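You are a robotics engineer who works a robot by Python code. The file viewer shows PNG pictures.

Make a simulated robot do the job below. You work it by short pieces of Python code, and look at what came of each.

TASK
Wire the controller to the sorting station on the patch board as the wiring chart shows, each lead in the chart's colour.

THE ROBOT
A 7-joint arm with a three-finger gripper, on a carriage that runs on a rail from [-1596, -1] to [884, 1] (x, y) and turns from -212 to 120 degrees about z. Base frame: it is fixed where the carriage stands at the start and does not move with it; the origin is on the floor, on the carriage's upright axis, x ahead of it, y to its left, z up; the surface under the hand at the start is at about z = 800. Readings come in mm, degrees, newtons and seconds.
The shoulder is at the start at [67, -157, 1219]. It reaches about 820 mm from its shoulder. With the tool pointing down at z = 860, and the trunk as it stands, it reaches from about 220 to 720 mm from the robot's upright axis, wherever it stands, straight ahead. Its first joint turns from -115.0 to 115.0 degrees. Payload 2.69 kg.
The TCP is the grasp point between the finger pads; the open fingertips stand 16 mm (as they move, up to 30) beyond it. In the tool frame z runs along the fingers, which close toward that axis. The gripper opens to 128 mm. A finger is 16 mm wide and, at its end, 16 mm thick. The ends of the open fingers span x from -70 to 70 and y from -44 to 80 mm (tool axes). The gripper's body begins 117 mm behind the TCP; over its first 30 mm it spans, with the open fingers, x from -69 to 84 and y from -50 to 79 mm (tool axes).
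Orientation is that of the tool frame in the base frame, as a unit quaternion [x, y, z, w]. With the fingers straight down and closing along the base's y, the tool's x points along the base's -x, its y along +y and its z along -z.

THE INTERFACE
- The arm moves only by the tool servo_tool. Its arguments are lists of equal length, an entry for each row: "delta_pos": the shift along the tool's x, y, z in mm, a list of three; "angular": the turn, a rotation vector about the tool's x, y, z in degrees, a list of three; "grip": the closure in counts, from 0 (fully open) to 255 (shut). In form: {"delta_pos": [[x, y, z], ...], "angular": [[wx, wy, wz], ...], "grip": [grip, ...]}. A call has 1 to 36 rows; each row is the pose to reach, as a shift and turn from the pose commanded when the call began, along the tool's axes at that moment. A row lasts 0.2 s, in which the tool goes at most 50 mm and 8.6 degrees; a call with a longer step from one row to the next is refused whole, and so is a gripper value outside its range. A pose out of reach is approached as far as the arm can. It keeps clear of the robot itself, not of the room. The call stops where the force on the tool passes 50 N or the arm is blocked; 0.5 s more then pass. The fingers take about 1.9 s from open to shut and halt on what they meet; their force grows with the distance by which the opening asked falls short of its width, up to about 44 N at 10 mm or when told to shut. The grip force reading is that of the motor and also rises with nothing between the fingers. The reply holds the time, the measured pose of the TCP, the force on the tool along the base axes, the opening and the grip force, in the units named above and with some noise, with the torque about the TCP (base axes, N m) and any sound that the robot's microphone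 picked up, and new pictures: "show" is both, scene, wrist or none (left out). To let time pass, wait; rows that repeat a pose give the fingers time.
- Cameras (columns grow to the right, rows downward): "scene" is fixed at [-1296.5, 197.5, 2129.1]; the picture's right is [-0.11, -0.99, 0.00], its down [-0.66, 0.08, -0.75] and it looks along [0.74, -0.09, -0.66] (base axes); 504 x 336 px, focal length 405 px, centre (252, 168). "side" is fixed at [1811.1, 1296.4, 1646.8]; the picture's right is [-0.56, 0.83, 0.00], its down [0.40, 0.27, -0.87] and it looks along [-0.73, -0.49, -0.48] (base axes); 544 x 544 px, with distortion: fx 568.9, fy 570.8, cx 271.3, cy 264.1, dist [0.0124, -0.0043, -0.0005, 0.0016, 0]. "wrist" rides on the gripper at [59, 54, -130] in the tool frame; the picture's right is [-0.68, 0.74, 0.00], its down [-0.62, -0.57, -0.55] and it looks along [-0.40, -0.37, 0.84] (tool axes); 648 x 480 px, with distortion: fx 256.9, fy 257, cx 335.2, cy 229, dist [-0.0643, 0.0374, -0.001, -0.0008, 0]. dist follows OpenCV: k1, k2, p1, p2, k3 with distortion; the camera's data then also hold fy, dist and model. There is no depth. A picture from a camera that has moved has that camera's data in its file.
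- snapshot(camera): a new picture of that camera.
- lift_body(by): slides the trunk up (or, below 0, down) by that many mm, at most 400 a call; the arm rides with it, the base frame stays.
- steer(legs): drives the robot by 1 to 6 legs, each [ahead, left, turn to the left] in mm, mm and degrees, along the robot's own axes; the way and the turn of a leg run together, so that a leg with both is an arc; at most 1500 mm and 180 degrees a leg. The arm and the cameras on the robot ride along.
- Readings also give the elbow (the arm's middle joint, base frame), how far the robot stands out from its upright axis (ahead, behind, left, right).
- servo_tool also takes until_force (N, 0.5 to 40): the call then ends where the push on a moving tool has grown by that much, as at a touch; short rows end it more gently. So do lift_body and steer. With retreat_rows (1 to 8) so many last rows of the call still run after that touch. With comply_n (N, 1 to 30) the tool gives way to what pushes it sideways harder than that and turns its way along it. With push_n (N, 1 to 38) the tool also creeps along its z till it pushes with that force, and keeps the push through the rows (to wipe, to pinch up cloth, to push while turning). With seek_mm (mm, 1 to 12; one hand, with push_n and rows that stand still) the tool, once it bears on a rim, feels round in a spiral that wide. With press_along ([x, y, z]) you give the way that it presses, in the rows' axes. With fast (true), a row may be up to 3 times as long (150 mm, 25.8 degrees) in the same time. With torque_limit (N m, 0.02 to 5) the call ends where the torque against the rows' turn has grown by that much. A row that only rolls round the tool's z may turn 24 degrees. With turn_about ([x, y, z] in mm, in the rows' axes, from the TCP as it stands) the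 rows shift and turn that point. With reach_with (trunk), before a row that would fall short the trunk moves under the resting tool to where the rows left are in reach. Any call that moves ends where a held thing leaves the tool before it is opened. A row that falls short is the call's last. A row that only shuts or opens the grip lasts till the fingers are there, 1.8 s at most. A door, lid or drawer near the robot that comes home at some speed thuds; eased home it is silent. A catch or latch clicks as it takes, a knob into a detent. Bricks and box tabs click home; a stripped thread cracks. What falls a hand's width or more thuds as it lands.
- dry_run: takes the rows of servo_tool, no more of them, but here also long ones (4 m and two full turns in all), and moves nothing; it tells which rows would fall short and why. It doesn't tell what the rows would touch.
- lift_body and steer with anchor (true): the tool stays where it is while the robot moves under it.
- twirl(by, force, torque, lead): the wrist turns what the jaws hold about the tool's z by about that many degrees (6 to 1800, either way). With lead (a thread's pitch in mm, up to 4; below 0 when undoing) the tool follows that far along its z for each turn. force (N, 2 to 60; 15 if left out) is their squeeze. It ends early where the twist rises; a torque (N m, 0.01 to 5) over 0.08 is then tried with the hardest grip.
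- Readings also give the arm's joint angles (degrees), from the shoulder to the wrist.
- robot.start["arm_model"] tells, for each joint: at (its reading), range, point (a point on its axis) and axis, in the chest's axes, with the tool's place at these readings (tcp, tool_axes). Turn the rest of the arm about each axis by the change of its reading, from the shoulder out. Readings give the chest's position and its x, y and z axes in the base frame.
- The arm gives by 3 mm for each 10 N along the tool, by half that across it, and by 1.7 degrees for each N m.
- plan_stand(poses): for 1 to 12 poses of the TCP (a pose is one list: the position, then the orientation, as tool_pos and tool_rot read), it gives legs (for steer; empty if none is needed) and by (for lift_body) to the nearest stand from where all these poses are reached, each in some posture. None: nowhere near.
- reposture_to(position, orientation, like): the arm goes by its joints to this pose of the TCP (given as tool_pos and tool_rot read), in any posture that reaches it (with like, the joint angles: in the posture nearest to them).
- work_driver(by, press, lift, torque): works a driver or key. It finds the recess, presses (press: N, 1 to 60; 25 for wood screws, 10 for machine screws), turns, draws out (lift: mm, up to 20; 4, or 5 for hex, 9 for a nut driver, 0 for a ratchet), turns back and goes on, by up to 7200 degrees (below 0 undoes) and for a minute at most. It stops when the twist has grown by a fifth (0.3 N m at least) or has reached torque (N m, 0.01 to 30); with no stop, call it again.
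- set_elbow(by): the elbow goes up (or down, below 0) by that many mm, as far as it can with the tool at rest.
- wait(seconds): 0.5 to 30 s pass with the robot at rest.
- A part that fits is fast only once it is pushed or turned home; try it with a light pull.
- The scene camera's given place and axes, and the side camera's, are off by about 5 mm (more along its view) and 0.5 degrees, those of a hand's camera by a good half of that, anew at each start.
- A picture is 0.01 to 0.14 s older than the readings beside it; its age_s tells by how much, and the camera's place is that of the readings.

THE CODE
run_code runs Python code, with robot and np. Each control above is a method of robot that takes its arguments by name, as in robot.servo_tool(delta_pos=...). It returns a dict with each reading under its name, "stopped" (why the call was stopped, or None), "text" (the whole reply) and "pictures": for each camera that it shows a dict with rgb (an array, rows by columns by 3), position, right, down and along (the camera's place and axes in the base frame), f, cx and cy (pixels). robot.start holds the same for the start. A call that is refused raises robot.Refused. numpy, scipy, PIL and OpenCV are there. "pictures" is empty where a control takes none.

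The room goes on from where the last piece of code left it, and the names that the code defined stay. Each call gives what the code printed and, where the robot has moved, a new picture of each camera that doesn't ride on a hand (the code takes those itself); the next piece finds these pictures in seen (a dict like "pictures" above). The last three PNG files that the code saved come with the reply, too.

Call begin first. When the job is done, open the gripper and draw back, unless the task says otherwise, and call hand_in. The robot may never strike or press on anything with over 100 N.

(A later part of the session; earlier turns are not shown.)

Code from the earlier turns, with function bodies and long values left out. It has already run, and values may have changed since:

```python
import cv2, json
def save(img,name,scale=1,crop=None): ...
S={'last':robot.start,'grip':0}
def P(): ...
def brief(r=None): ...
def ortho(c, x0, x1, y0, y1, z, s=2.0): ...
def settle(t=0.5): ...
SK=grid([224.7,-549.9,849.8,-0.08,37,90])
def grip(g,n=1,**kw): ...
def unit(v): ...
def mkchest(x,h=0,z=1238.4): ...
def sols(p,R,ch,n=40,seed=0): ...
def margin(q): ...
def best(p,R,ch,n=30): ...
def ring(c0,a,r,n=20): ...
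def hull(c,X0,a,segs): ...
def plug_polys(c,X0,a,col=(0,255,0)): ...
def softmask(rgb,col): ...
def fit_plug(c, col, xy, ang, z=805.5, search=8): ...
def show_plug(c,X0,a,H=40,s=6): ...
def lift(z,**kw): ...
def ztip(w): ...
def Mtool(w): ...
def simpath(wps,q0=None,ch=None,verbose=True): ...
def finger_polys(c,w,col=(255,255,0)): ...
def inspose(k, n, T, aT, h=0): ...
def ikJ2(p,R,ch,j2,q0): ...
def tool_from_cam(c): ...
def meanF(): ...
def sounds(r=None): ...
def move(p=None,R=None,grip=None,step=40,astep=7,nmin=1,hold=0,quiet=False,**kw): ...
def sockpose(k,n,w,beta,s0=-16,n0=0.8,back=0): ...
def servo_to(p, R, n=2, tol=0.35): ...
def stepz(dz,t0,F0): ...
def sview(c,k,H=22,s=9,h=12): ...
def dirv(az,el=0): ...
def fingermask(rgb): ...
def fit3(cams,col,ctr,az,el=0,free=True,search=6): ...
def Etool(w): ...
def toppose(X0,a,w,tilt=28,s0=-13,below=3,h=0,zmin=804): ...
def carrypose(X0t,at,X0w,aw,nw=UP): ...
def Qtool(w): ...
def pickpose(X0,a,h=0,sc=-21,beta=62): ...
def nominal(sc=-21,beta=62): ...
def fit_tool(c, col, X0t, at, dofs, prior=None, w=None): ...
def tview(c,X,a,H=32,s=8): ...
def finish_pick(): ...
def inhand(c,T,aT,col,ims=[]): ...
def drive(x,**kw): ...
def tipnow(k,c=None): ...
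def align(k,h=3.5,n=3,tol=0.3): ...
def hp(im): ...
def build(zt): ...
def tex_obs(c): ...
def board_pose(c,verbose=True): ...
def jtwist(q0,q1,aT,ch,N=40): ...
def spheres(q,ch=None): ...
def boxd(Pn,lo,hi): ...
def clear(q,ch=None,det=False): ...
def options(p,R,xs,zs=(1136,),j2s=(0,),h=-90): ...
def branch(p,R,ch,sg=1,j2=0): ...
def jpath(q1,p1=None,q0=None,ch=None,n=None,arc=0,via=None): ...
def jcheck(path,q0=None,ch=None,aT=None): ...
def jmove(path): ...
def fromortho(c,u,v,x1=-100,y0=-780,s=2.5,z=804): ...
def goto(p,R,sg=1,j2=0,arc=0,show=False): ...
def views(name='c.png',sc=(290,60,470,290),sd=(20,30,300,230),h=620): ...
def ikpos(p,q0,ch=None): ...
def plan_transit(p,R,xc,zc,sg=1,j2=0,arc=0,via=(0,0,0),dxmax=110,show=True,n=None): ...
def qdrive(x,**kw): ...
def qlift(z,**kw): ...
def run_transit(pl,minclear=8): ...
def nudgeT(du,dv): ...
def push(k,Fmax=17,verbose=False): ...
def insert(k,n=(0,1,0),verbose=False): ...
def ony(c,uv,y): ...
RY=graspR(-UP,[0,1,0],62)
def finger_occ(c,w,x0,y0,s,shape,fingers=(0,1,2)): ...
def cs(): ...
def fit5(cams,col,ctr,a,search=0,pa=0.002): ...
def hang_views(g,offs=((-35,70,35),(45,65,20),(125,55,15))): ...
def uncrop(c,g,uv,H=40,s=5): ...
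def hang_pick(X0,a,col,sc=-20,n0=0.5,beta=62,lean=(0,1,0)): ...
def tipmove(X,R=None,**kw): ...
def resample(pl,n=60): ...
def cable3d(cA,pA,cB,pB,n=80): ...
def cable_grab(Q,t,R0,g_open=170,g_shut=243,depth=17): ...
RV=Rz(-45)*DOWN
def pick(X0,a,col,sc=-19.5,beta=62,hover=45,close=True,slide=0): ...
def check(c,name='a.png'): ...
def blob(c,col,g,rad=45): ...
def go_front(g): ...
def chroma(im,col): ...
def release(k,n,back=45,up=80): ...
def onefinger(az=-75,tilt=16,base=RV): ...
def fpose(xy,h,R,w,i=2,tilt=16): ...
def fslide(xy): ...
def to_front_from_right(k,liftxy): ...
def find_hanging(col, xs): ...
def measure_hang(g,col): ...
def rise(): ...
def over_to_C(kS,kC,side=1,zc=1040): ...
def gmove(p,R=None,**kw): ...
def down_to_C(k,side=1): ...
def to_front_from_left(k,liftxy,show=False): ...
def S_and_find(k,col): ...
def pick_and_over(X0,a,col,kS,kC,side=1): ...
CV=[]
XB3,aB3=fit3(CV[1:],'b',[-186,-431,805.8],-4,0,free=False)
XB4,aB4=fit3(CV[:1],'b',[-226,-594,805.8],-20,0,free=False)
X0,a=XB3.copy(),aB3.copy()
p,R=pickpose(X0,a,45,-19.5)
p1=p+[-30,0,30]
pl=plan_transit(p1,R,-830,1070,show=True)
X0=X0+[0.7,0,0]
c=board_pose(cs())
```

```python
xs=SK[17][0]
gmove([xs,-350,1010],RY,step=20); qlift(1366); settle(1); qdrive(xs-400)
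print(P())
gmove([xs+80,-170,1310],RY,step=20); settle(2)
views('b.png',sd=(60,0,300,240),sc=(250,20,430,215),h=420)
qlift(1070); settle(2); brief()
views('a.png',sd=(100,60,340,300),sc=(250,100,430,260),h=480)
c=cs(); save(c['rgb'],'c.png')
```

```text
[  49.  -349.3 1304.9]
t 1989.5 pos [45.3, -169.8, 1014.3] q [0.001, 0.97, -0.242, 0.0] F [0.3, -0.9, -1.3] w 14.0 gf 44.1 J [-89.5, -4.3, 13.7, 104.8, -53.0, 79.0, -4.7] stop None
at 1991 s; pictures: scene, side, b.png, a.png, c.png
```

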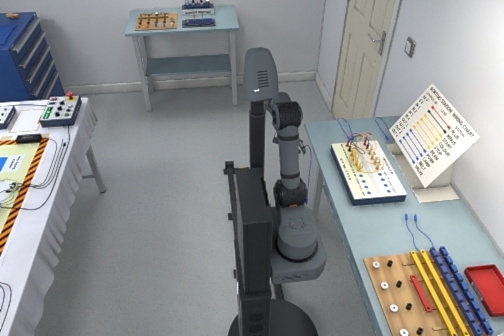

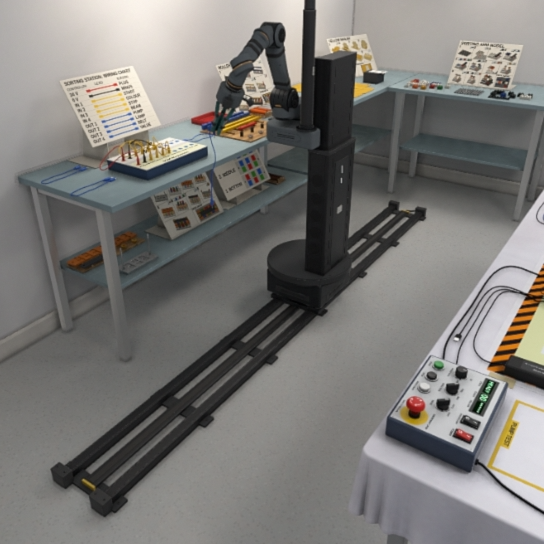

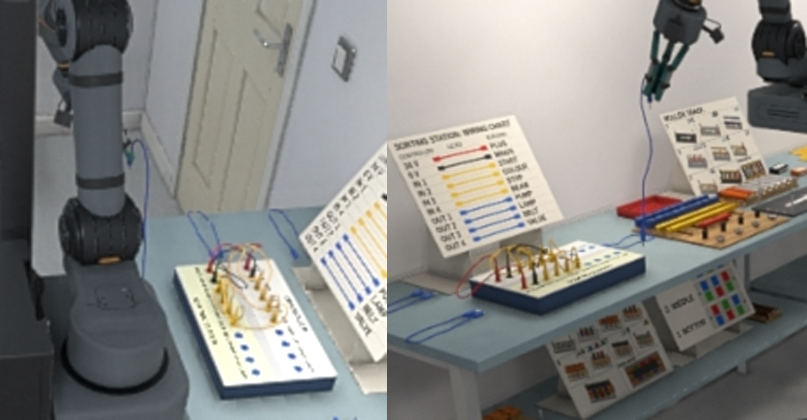

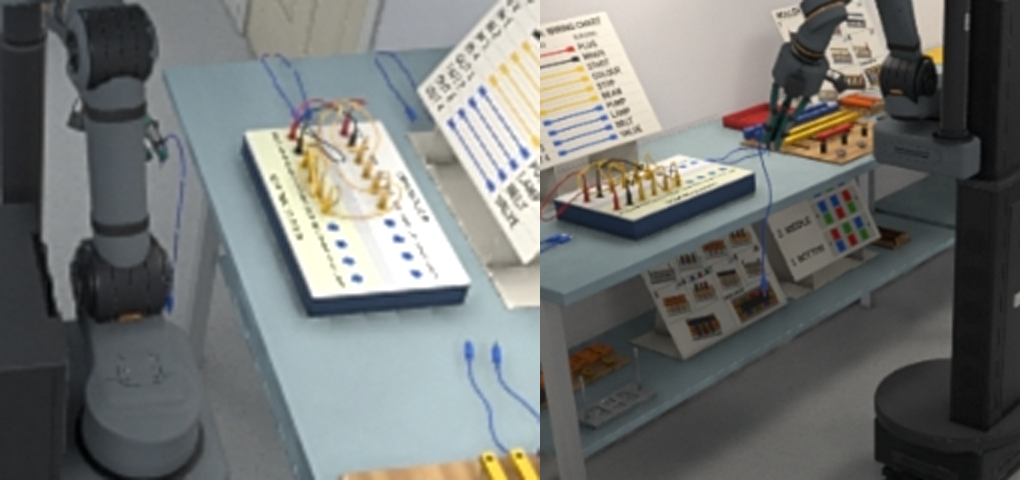

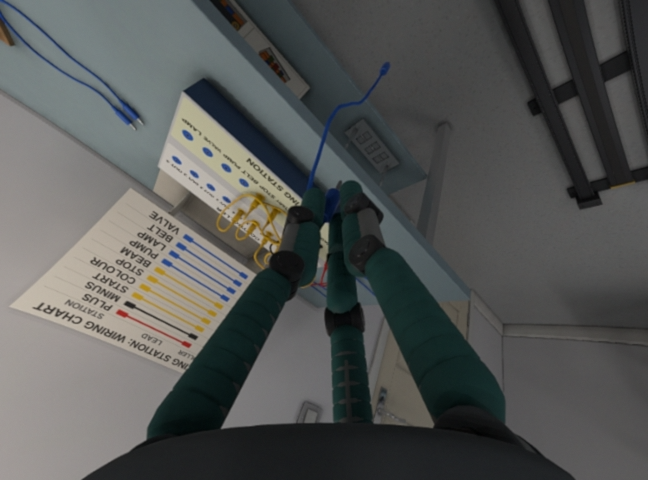

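```python
gmove([xs+120,-265,1005],RY,step=20); settle(1)
gmove([xs+80,-310,1000],RY,step=15); qdrive(xs-480)
gmove([xs,-350,985],RY,step=15)
p1,R1=inspose(17,dirv(90),S['T'],S['aT'],45); gmove(p1+[0,50,0],R1,step=15); brief()
c=board_pose(cs()); check(c); views(sd=(80,70,280,240),sc=(290,105,420,235),h=450)
```

```text
t 2003.1 pos [-35.0, -388.5, 950.0] q [0.001, 0.971, -0.237, 0.0] F [0.1, 0.2, -0.9] w 14.2 gf 44.1 J [-68.2, 1.2, 25.8, 102.4, -50.4, 54.2, -13.0] stop None
board 6 31 corr [-0.45 -0.24  0.13  0.   -0.05 -0.05] rms 0.04
at 2006 s; pictures: scene, side, a.png, c.png
```

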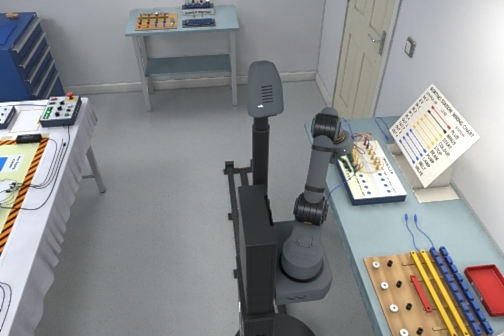

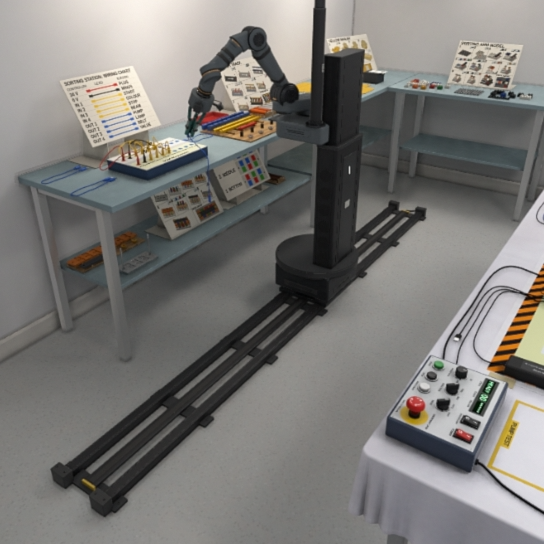

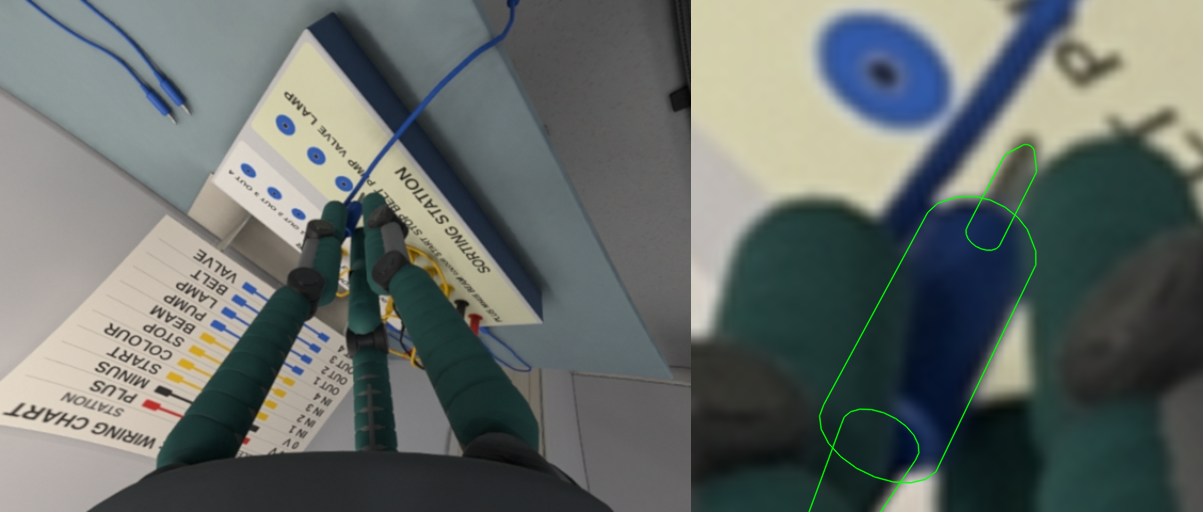

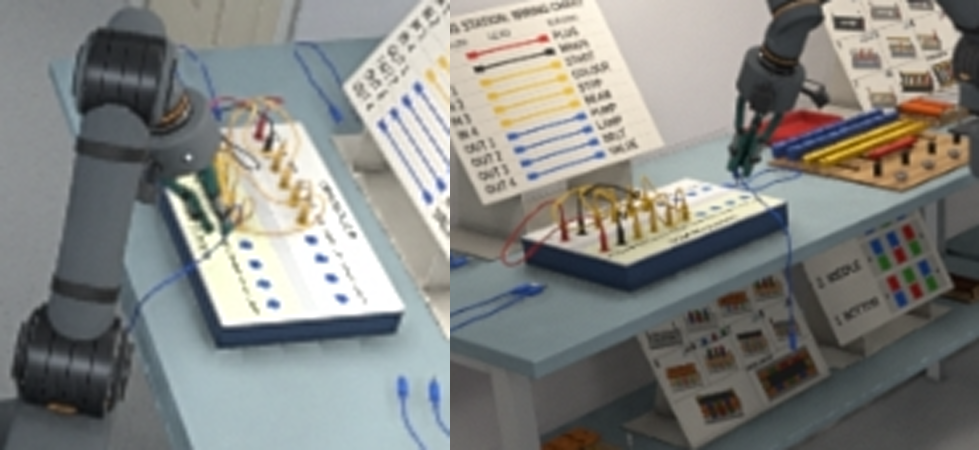

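```python
nudgeT(0.2,-0.6)
p1,R1=inspose(17,dirv(90),S['T'],S['aT'],45); gmove(p1+[8,10,0],R1,step=12,until_force=4)
p1,R1=inspose(17,dirv(90),S['T'],S['aT'],16); gmove(p1,R1,step=12,until_force=4); brief()
c=board_pose(cs()); check(c); views(sd=(130,100,230,200),sc=(320,140,400,210),h=500)
```

```text
T [ 0.    6.16 58.57]
t 2012.2 pos [-34.1, -438.1, 920.3] q [0.002, 0.972, -0.234, 0.0] F [0.4, -0.8, 0.2] w 14.1 gf 44.3 J [-63.7, 2.1, 32.3, 98.2, -49.5, 49.1, -14.8] stop None
board 4 36 corr [-0.05 -0.37 -0.35 -0.01  0.01  0.  ] rms 0.04
at 2015 s; pictures: scene, side, a.png, c.png
```

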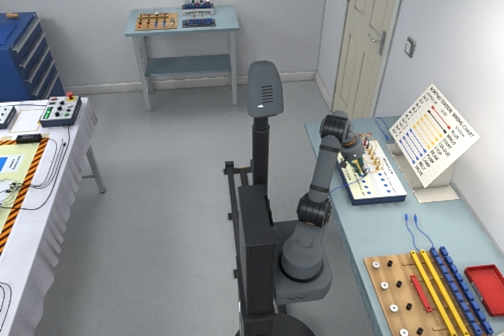

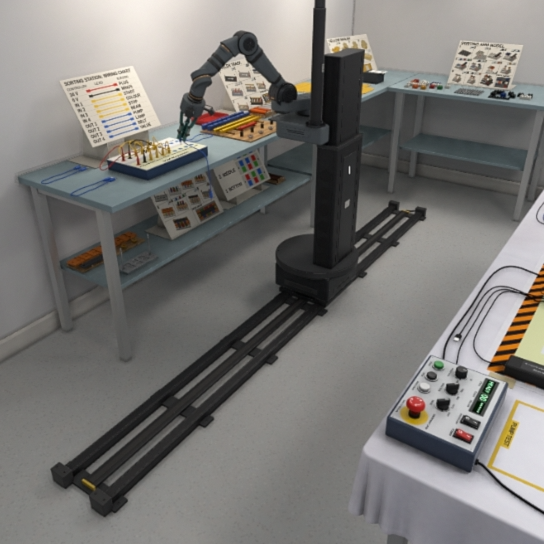

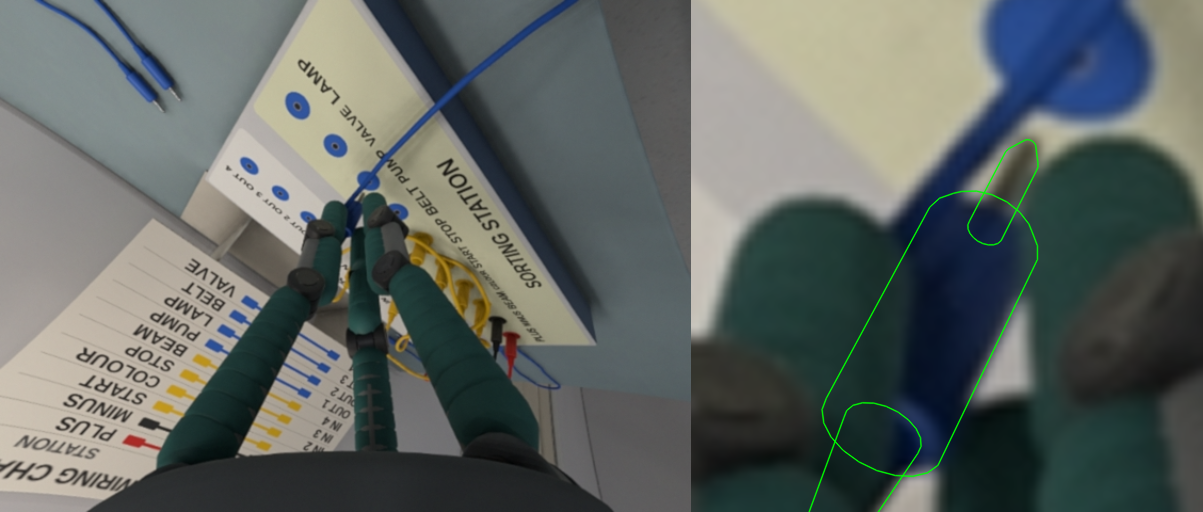

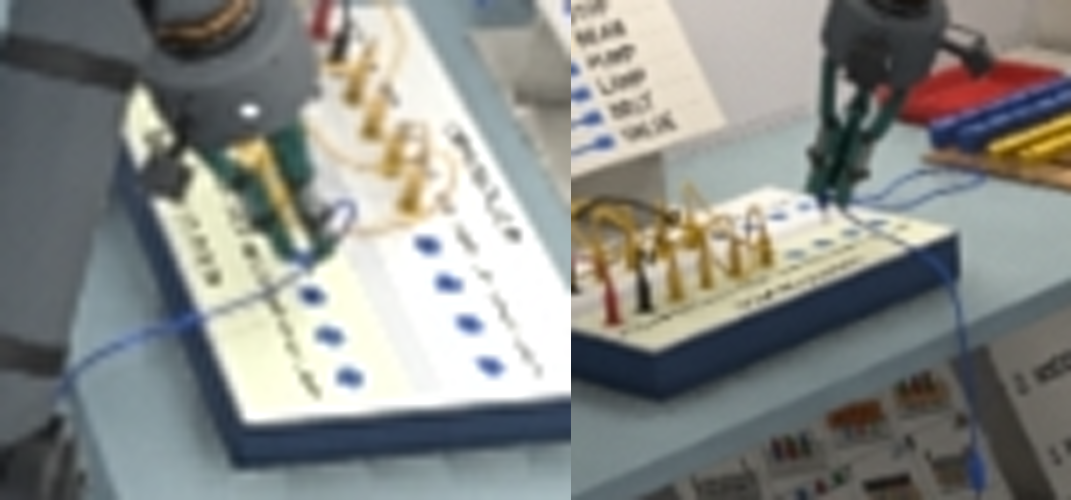

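```python
X0,a=S_and_find(17,'b'); print(X0,a); brief()
```

```text
aligned [-0.41 -0.08  3.86] nb 36
[  0.7  -1.2 -13. ] F[ 0.2 -0.5  9. ] 
[  0.7  -1.2 -14.4] F[-0.5 -0.6  9.5] ['heard: snap']
[  0.8  -1.2 -15.1] F[-1.   0.8 13.2] 
[  0.8  -1.3 -15.1] F[-1.2 -0.3 16.9] 
[  0.8  -1.4 -15.1] F[-2.1  0.8 20.7] 
result stop snap True w 14.1
rest [ 1.85 -1.45  3.17]
('stop', True) True
hanging (np.float64(1.396224964789619), array([ -39.54, -301.78,  652.27]))
fit5 ctr [ -39.8  -301.88  645.84] a [ 0.    0.04 -1.  ] cost 130.0
[ -39.76 -301.38  632.85] [ 0.    0.04 -1.  ]
t 2102.9 pos [85.2, -236.1, 692.1] q [-0.001, 0.971, -0.241, 0.0] F [0.0, -0.4, 0.3] w 67.9 gf 0.1 J [-81.0, -5.9, 53.8, 88.4, -55.4, 51.9, 15.4] stop None
at 2103 s; pictures: scene, side, b.png, a.png
```

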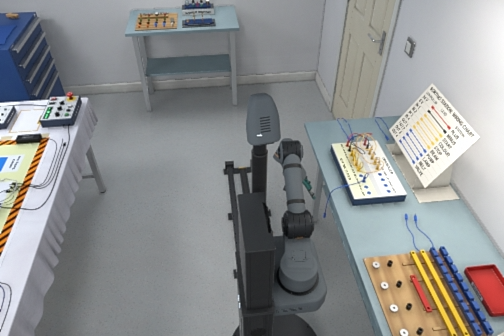

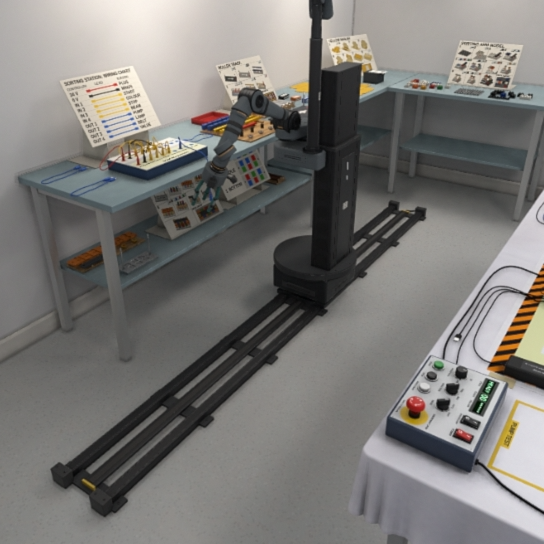

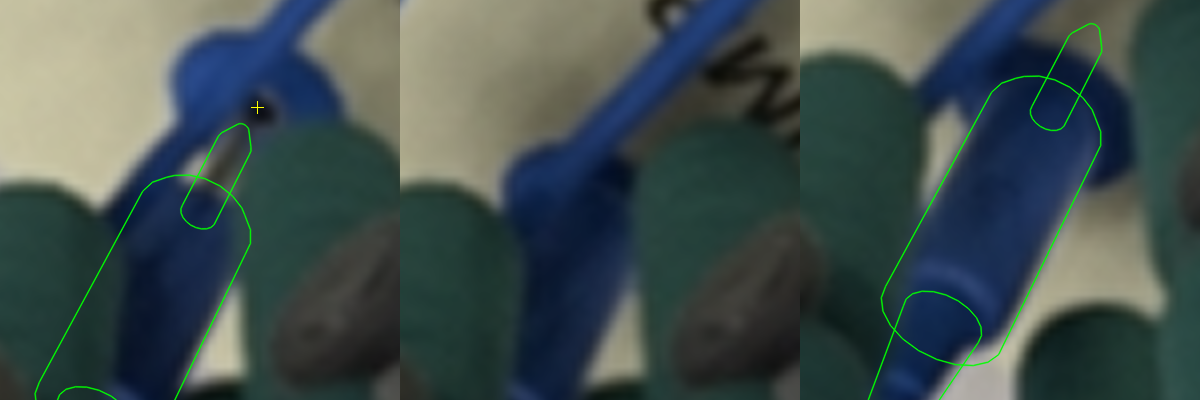

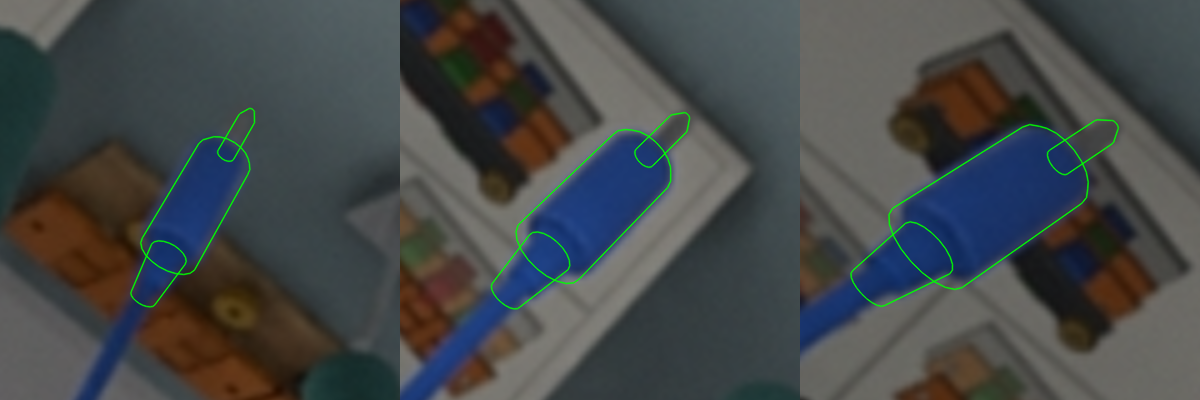

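```python
pick_and_over(X0,a,'b',17,6); brief()
```

```text
pose err [ 1.41  0.67 -1.12]
w 14.4 43.8
in hand: along, n, pitch/2 [ 0.5  -0.3   0.52] 18.9
T [ 0.    6.74 55.16] beta 63.037703438078914
over True
board 4 24 corr [-0.12  1.24 -0.93  0.05 -0.05 -0.  ] rms 0.05
t 2147.5 pos [-17.4, -571.8, 1040.4] q [-0.002, 0.971, -0.241, 0.003] F [-0.1, 0.4, -0.4] w 14.4 gf 44.3 J [-51.4, 2.5, 35.4, 61.8, -44.4, 77.1, -56.4] stop None
at 2150 s; pictures: scene, side, b.png, a.png, c.png
```

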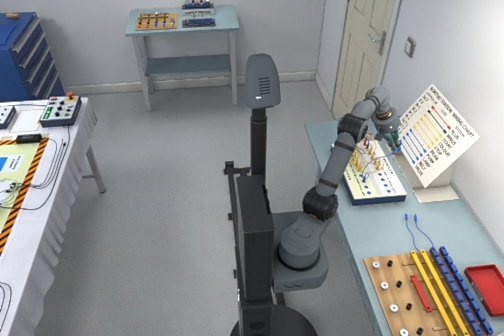

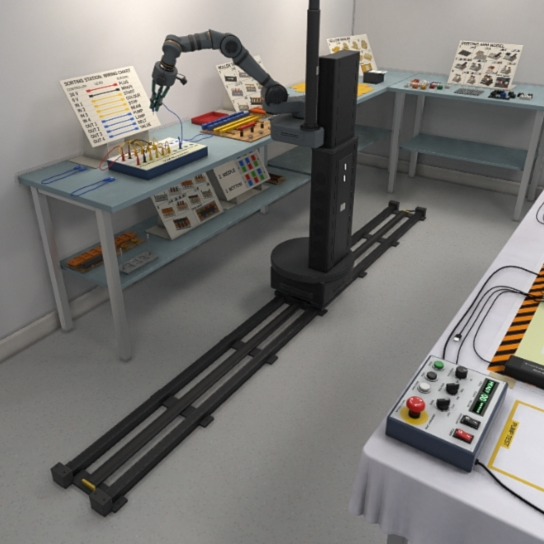

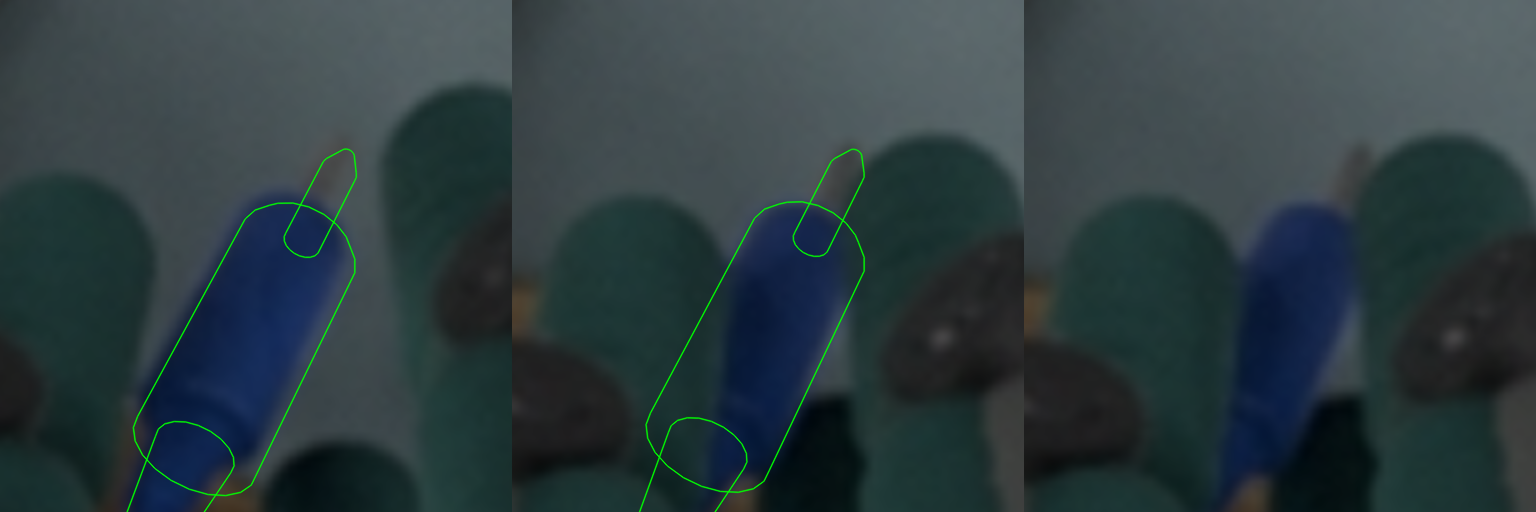

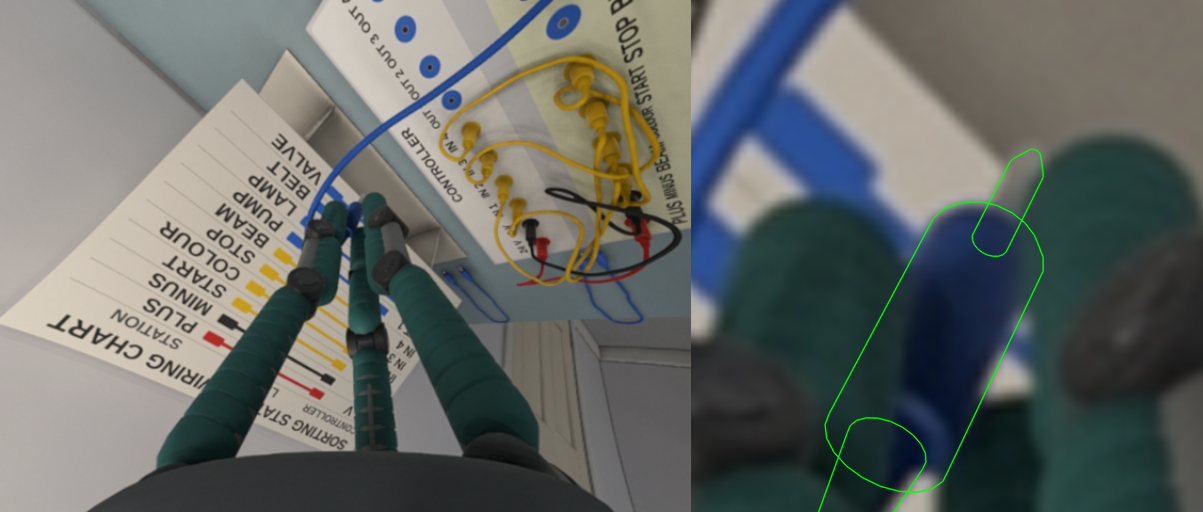

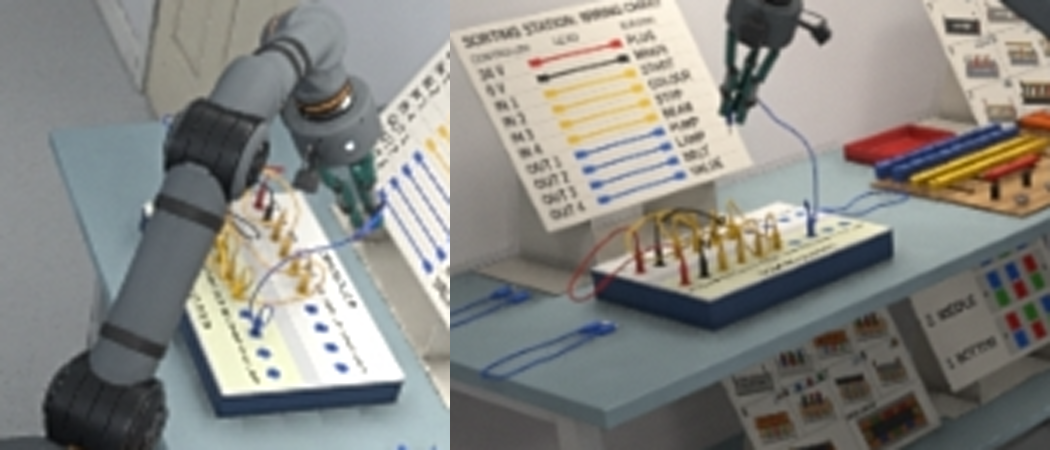

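```python
nudgeT(0,-0.6)
if down_to_C(6):
    c=cs(); save(cv2.resize(c['rgb'][60:330,180:540],(960,720),interpolation=cv2.INTER_CUBIC),'b.png')
    print(insert(6))
brief()
```

```text
T [ 0.    6.76 56.33]
aligned [-0.43 -0.72  3.71] nb 27
[-0.4 -0.5 -9.8] F[-1.6 -0.1 12. ] 
[ -0.4  -0.5 -13.1] F[-0.8 -0.   9.5] ['heard: snap']
[ -0.4  -0.5 -13.8] F[ 0.4 -0.3 11.5] 
[ -0.3  -0.5 -13.8] F[-0.6 -0.4 15.1] 
[ -0.3  -0.6 -13.8] F[-1.  -0.  18.6] 
result stop snap True w 14.4
rest [ 1.54 -0.99  4.22]
('stop', True)
t 2225.3 pos [1.0, -486.7, 969.1] q [0.001, 0.972, -0.234, -0.001] F [-0.7, 0.8, -0.1] w 23.0 gf 0.6 J [-61.1, 5.3, 30.8, 87.3, -45.3, 58.5, -32.7] stop None
at 2225 s; pictures: scene, side, b.png, a.png
```

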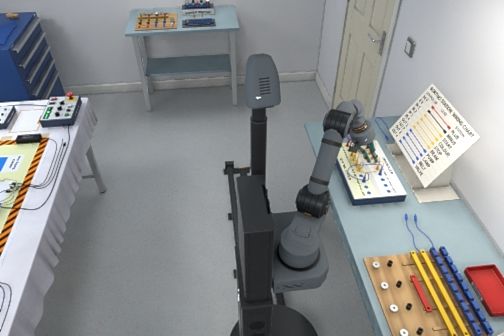

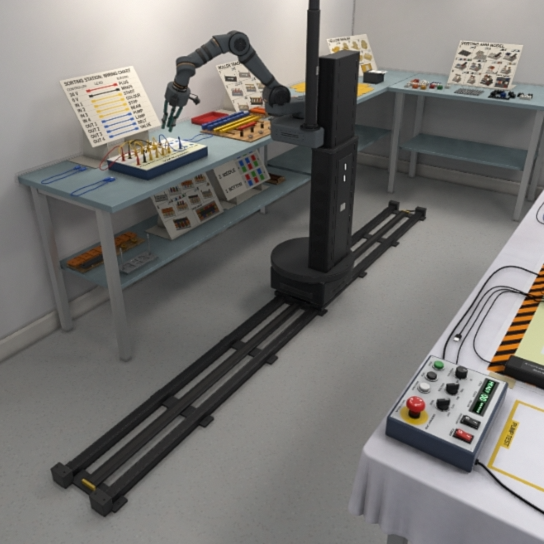

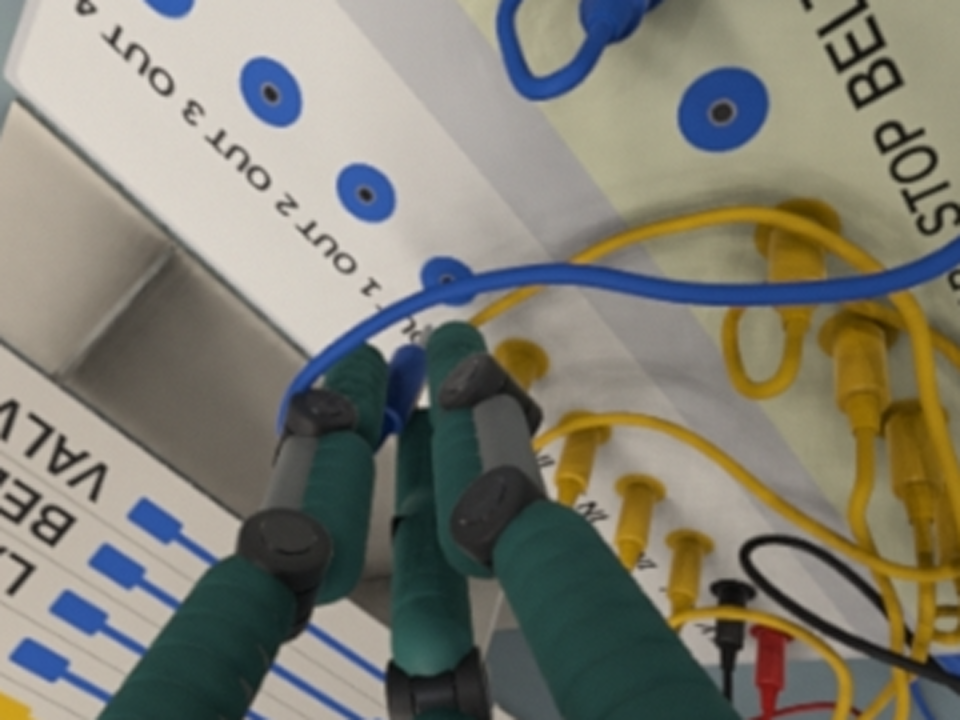

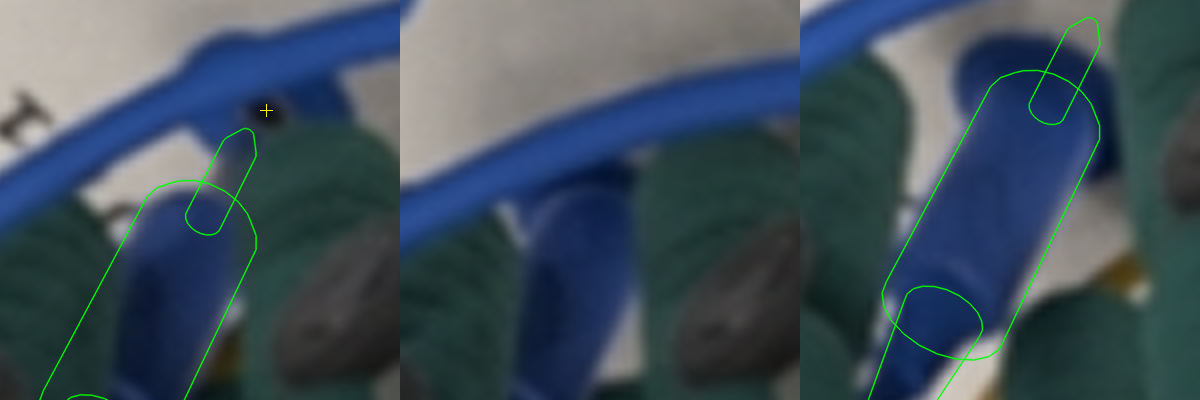

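```python
r=move(S['cp']+[0,30,70],step=12,until_force=3); brief()
c=cs(); save(cv2.resize(c['rgb'],(1296,960),interpolation=cv2.INTER_CUBIC),'a.png'); views('b.png',sd=(80,70,280,220),sc=(290,105,420,235),h=500)
```

```text
t 2229.2 pos [2.0, -455.6, 1039.1] q [0.0, 0.972, -0.234, -0.002] F [0.1, 0.3, 0.0] w 23.0 gf 0.1 J [-62.2, 3.2, 24.3, 81.1, -46.9, 74.0, -41.5] stop None
at 2230 s; pictures: scene, side, a.png, b.png
```

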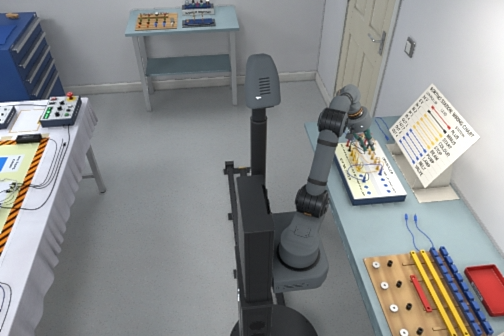

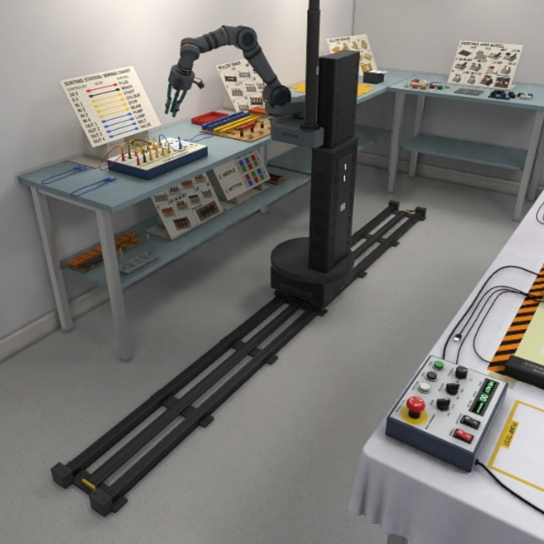

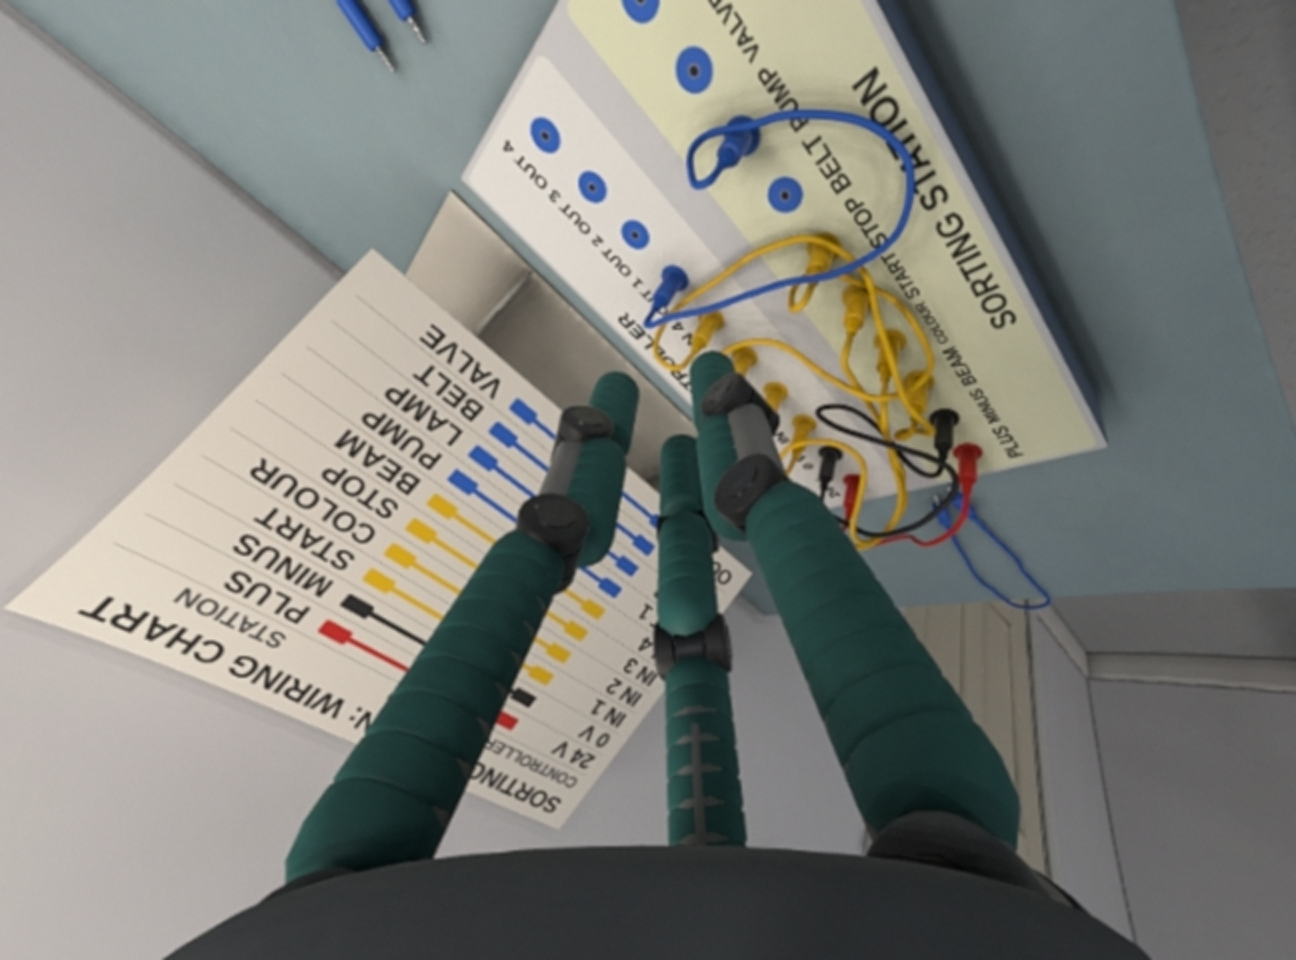

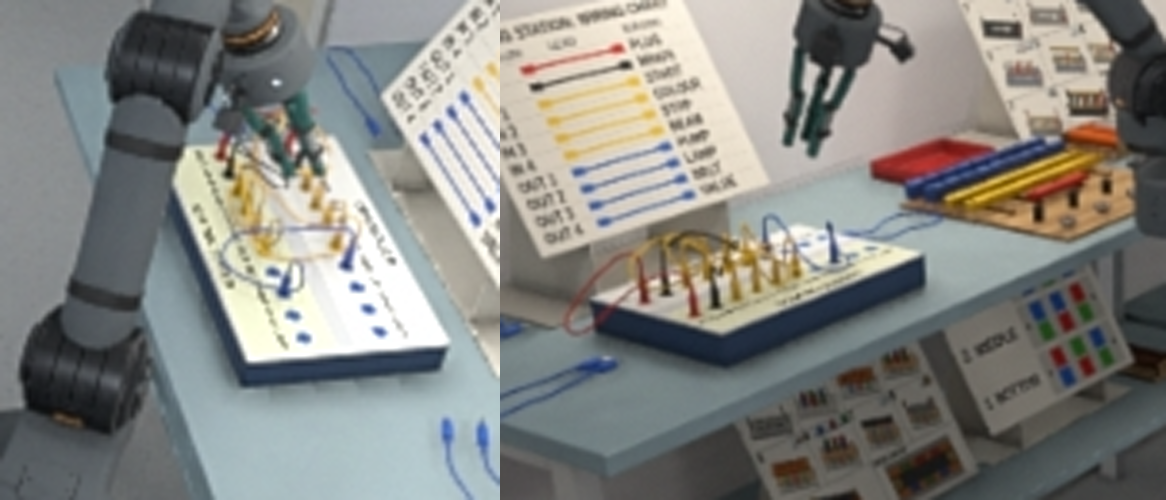

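```python
X0,a=XB4.copy(),aB4.copy()
for beta in (62,59):
    p,R=pickpose(X0,a,0,-19.5,beta); print(beta,p,p-R.apply([0,0,280]))
    for o in options(p,R,(-900,-800,-700,-600,-500),zs=(1070,),j2s=(0,)): print(o)
```

```text
62 [-249.38 -585.7   825.89] [-480.23 -497.22  957.34]
(-900, 1070, [-44, 0, 72, 72, 125, 37, -71], 7)
(-900, 1070, [-44, 0, 72, 72, -36, -37, 128], 6)
(-800, 1070, [-36, 0, 64, 97, 124, 54, -90], 2)
(-800, 1070, [-36, 0, 64, 97, -27, -54, 119], 2)
(-700, 1070, [-27, 0, 60, 112, 116, 66, -102], 7)
(-700, 1070, [-27, 0, 60, 112, -27, -66, 114], 7)
(-600, 1070, [-15, 0, 58, 122, 106, 73, -111], 6)
(-600, 1070, [-15, 0, 58, 122, -33, -73, 110], 6)
(-500, 1070, [-3, 0, 58, 126, 94, 75, -115], 8)
(-500, 1070, [-3, 0, 58, 126, -43, -75, 107], 7)
59 [-248.45 -586.05  826.71] [-472.56 -500.16  970.92]
(-900, 1070, [-44, 0, 71, 70, 120, 32, -63], 16)
(-900, 1070, [-44, 0, 71, 70, -44, -32, 133], 16)
(-800, 1070, [-37, 0, 62, 95, 123, 48, -85], 20)
(-800, 1070, [-37, 0, 62, 95, -32, -48, 121], 20)
(-700, 1070, [-27, 0, 58, 112, 117, 60, -97], 11)
(-700, 1070, [-27, 0, 58, 112, -31, -60, 115], 11)
(-600, 1070, [-16, 0, 56, 122, 107, 68, -106], 14)
(-600, 1070, [-16, 0, 56, 122, -35, -68, 111], 14)
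(-500, 1070, [-4, 0, 55, 127, 96, 70, -111], 17)
(-500, 1070, [-4, 0, 55, 127, -45, -70, 108], 17)
at 2230 s; pictures: none, as the robot has not moved
```

```python
pl=plan_transit(np.array([-250,-520,1020.]),RV,-650,1070,dxmax=200,show=False); print(pl['worst'],pl['lo']); run_transit(pl)
grip(0); move([-260,-580,945],RV); settle(); cv=cs()
X0,a=fit3([cv],'b',[-226,-594,805.8],-20,0,free=False)
save(np.hstack([ortho(cv,-420,-130,-720,-440,805,1.72)[:480],show_plug(cv,X0,a)]),'b.png')
grip(210)
assert np.linalg.norm(X0-XB4)<4
p,R=pickpose(X0,a,45,-19.5,59); p1=p+[-10,0,30]
pl=plan_transit(p1,R,-780,1070,show=False); print(pl['worst'],pl['lo']); run_transit(pl)
c=pick(X0+a*0.5,a,'b',beta=59,slide=0); brief()
```

```text
199.58685979836224 963.6825336771033
fit ctr [-226.23 -593.47  805.8   -20.26    0.  ] score 0.4
78.09136976513906 878.3778475568848
touch at [-0.67  0.41  2.99] True
along, side, yaw/2 [-0.63  0.31  0.19] 9.3
grip 13.5 13.5
in hand: along, n, pitch/2 [ 1.42 -0.71 -0.08] 11.9
T [ 0.    7.14 55.4 ] beta 58.833404938004506
t 2267.2 pos [-248.5, -585.6, 846.1] q [0.713, 0.499, 0.283, 0.404] F [0.5, 0.2, 0.3] w 13.5 gf 44.5 J [-38.5, 5.8, 57.6, 100.6, 117.5, 50.0, -83.9] stop None
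at 2267 s; pictures: scene, side, b.png, a.png
```

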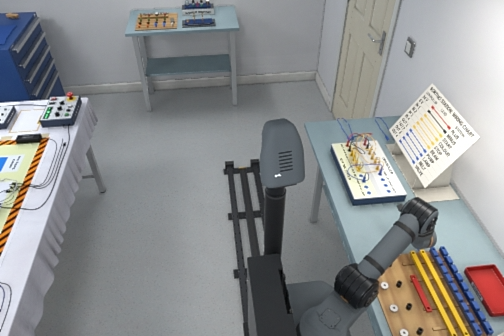

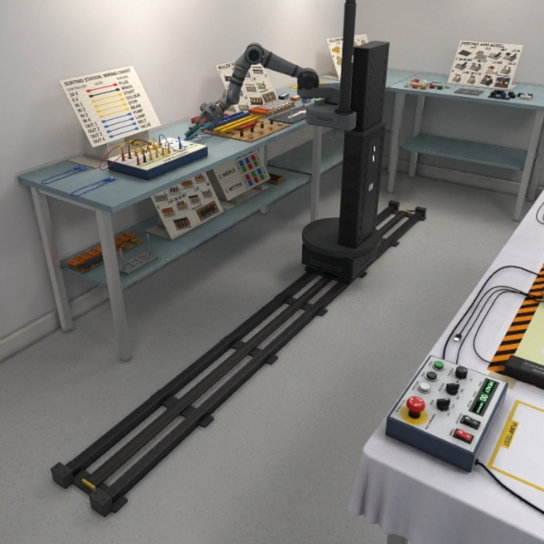

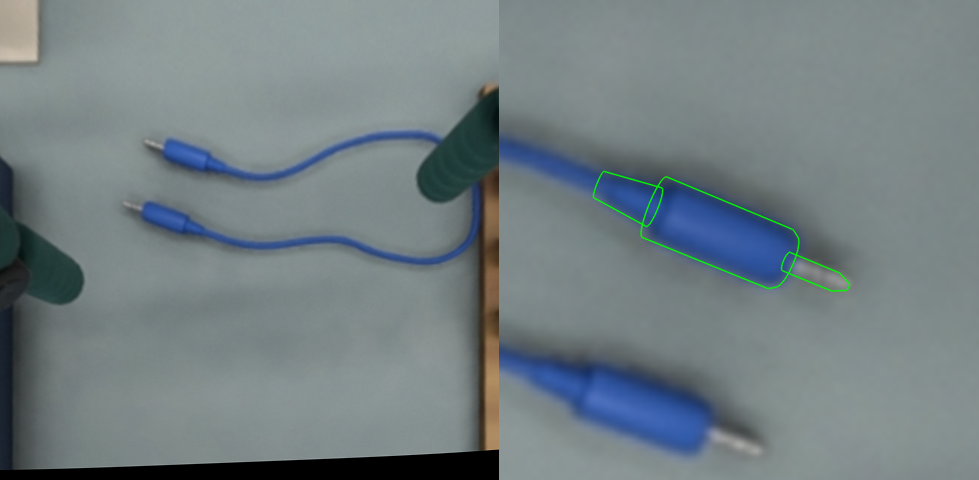

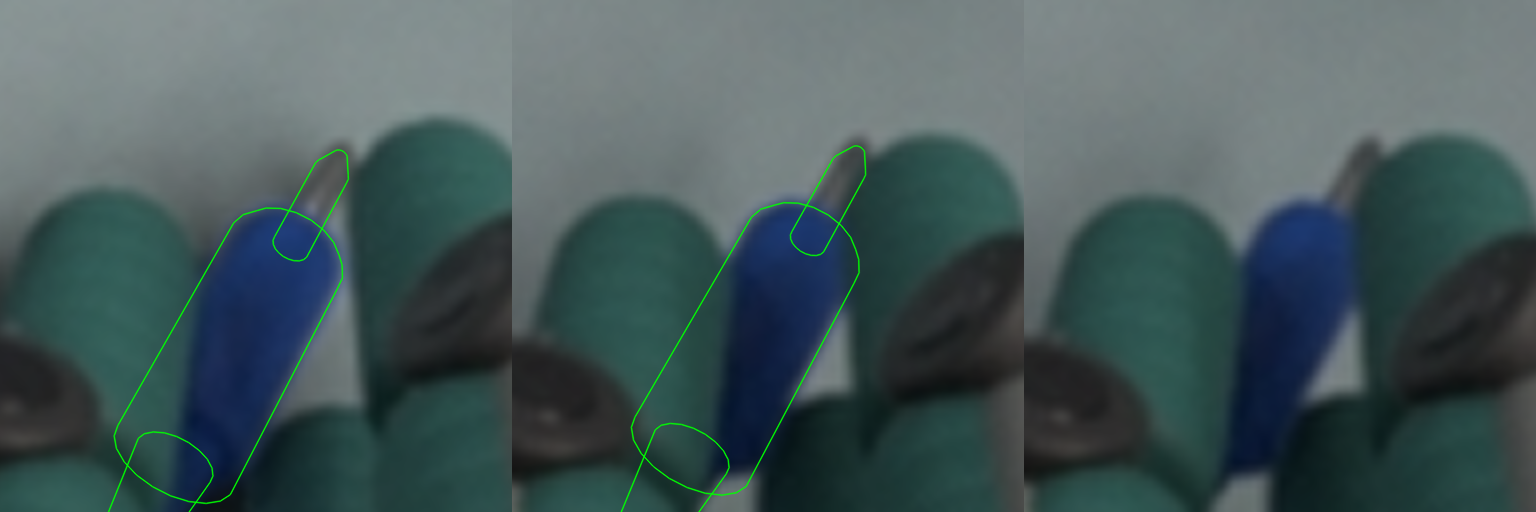

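```python
def drape(k):
    xs=SK[k][0]
    gmove([xs+80,-170,1310],RY,step=20); settle(2); qlift(1070); settle(2)
    views('b.png',sd=(100,60,340,300),sc=(250,100,430,260),h=420)
    gmove([xs+120,-265,1005],RY,step=20); settle(1)
    gmove([xs+80,-310,1000],RY,step=15); qdrive(xs-480)
    gmove([xs,-350,985],RY,step=15)
    p1,R1=inspose(k,dirv(90),S['T'],S['aT'],45); gmove(p1+[0,50,0],R1,step=15); brief()
def left_front2(k,liftxy):
    gmove([liftxy[0],liftxy[1],1060],step=25); qlift(1366); settle(1)
    xs=SK[k][0]
    pl=plan_transit(np.array([xs+80,-230,1310.]),RY,xs-400,1366,via=(-30,50,0),show=False); print(pl['worst'],pl['lo'],pl['tw']); run_transit(pl); settle(1)
    drape(k)
move(S['cp']+[0,0,45],step=15)
left_front2(19,(-260,-560))
c=board_pose(cs()); check(c); views(sd=(100,70,300,240),sc=(290,115,420,245),h=450)
```

```text
296.73929530446094 1251.4051834166908 -68
t 2315.7 pos [-108.8, -387.1, 946.2] q [0.001, 0.964, -0.266, -0.001] F [0.3, -0.4, -0.4] w 13.7 gf 43.8 J [-71.4, 3.5, 26.4, 104.8, -56.5, 52.6, -5.8] stop None
board 2 11 corr [-0.35  0.32 -0.56  0.01  0.01 -0.01] rms 0.04
at 2318 s; pictures: scene, side, b.png, a.png, c.png
```

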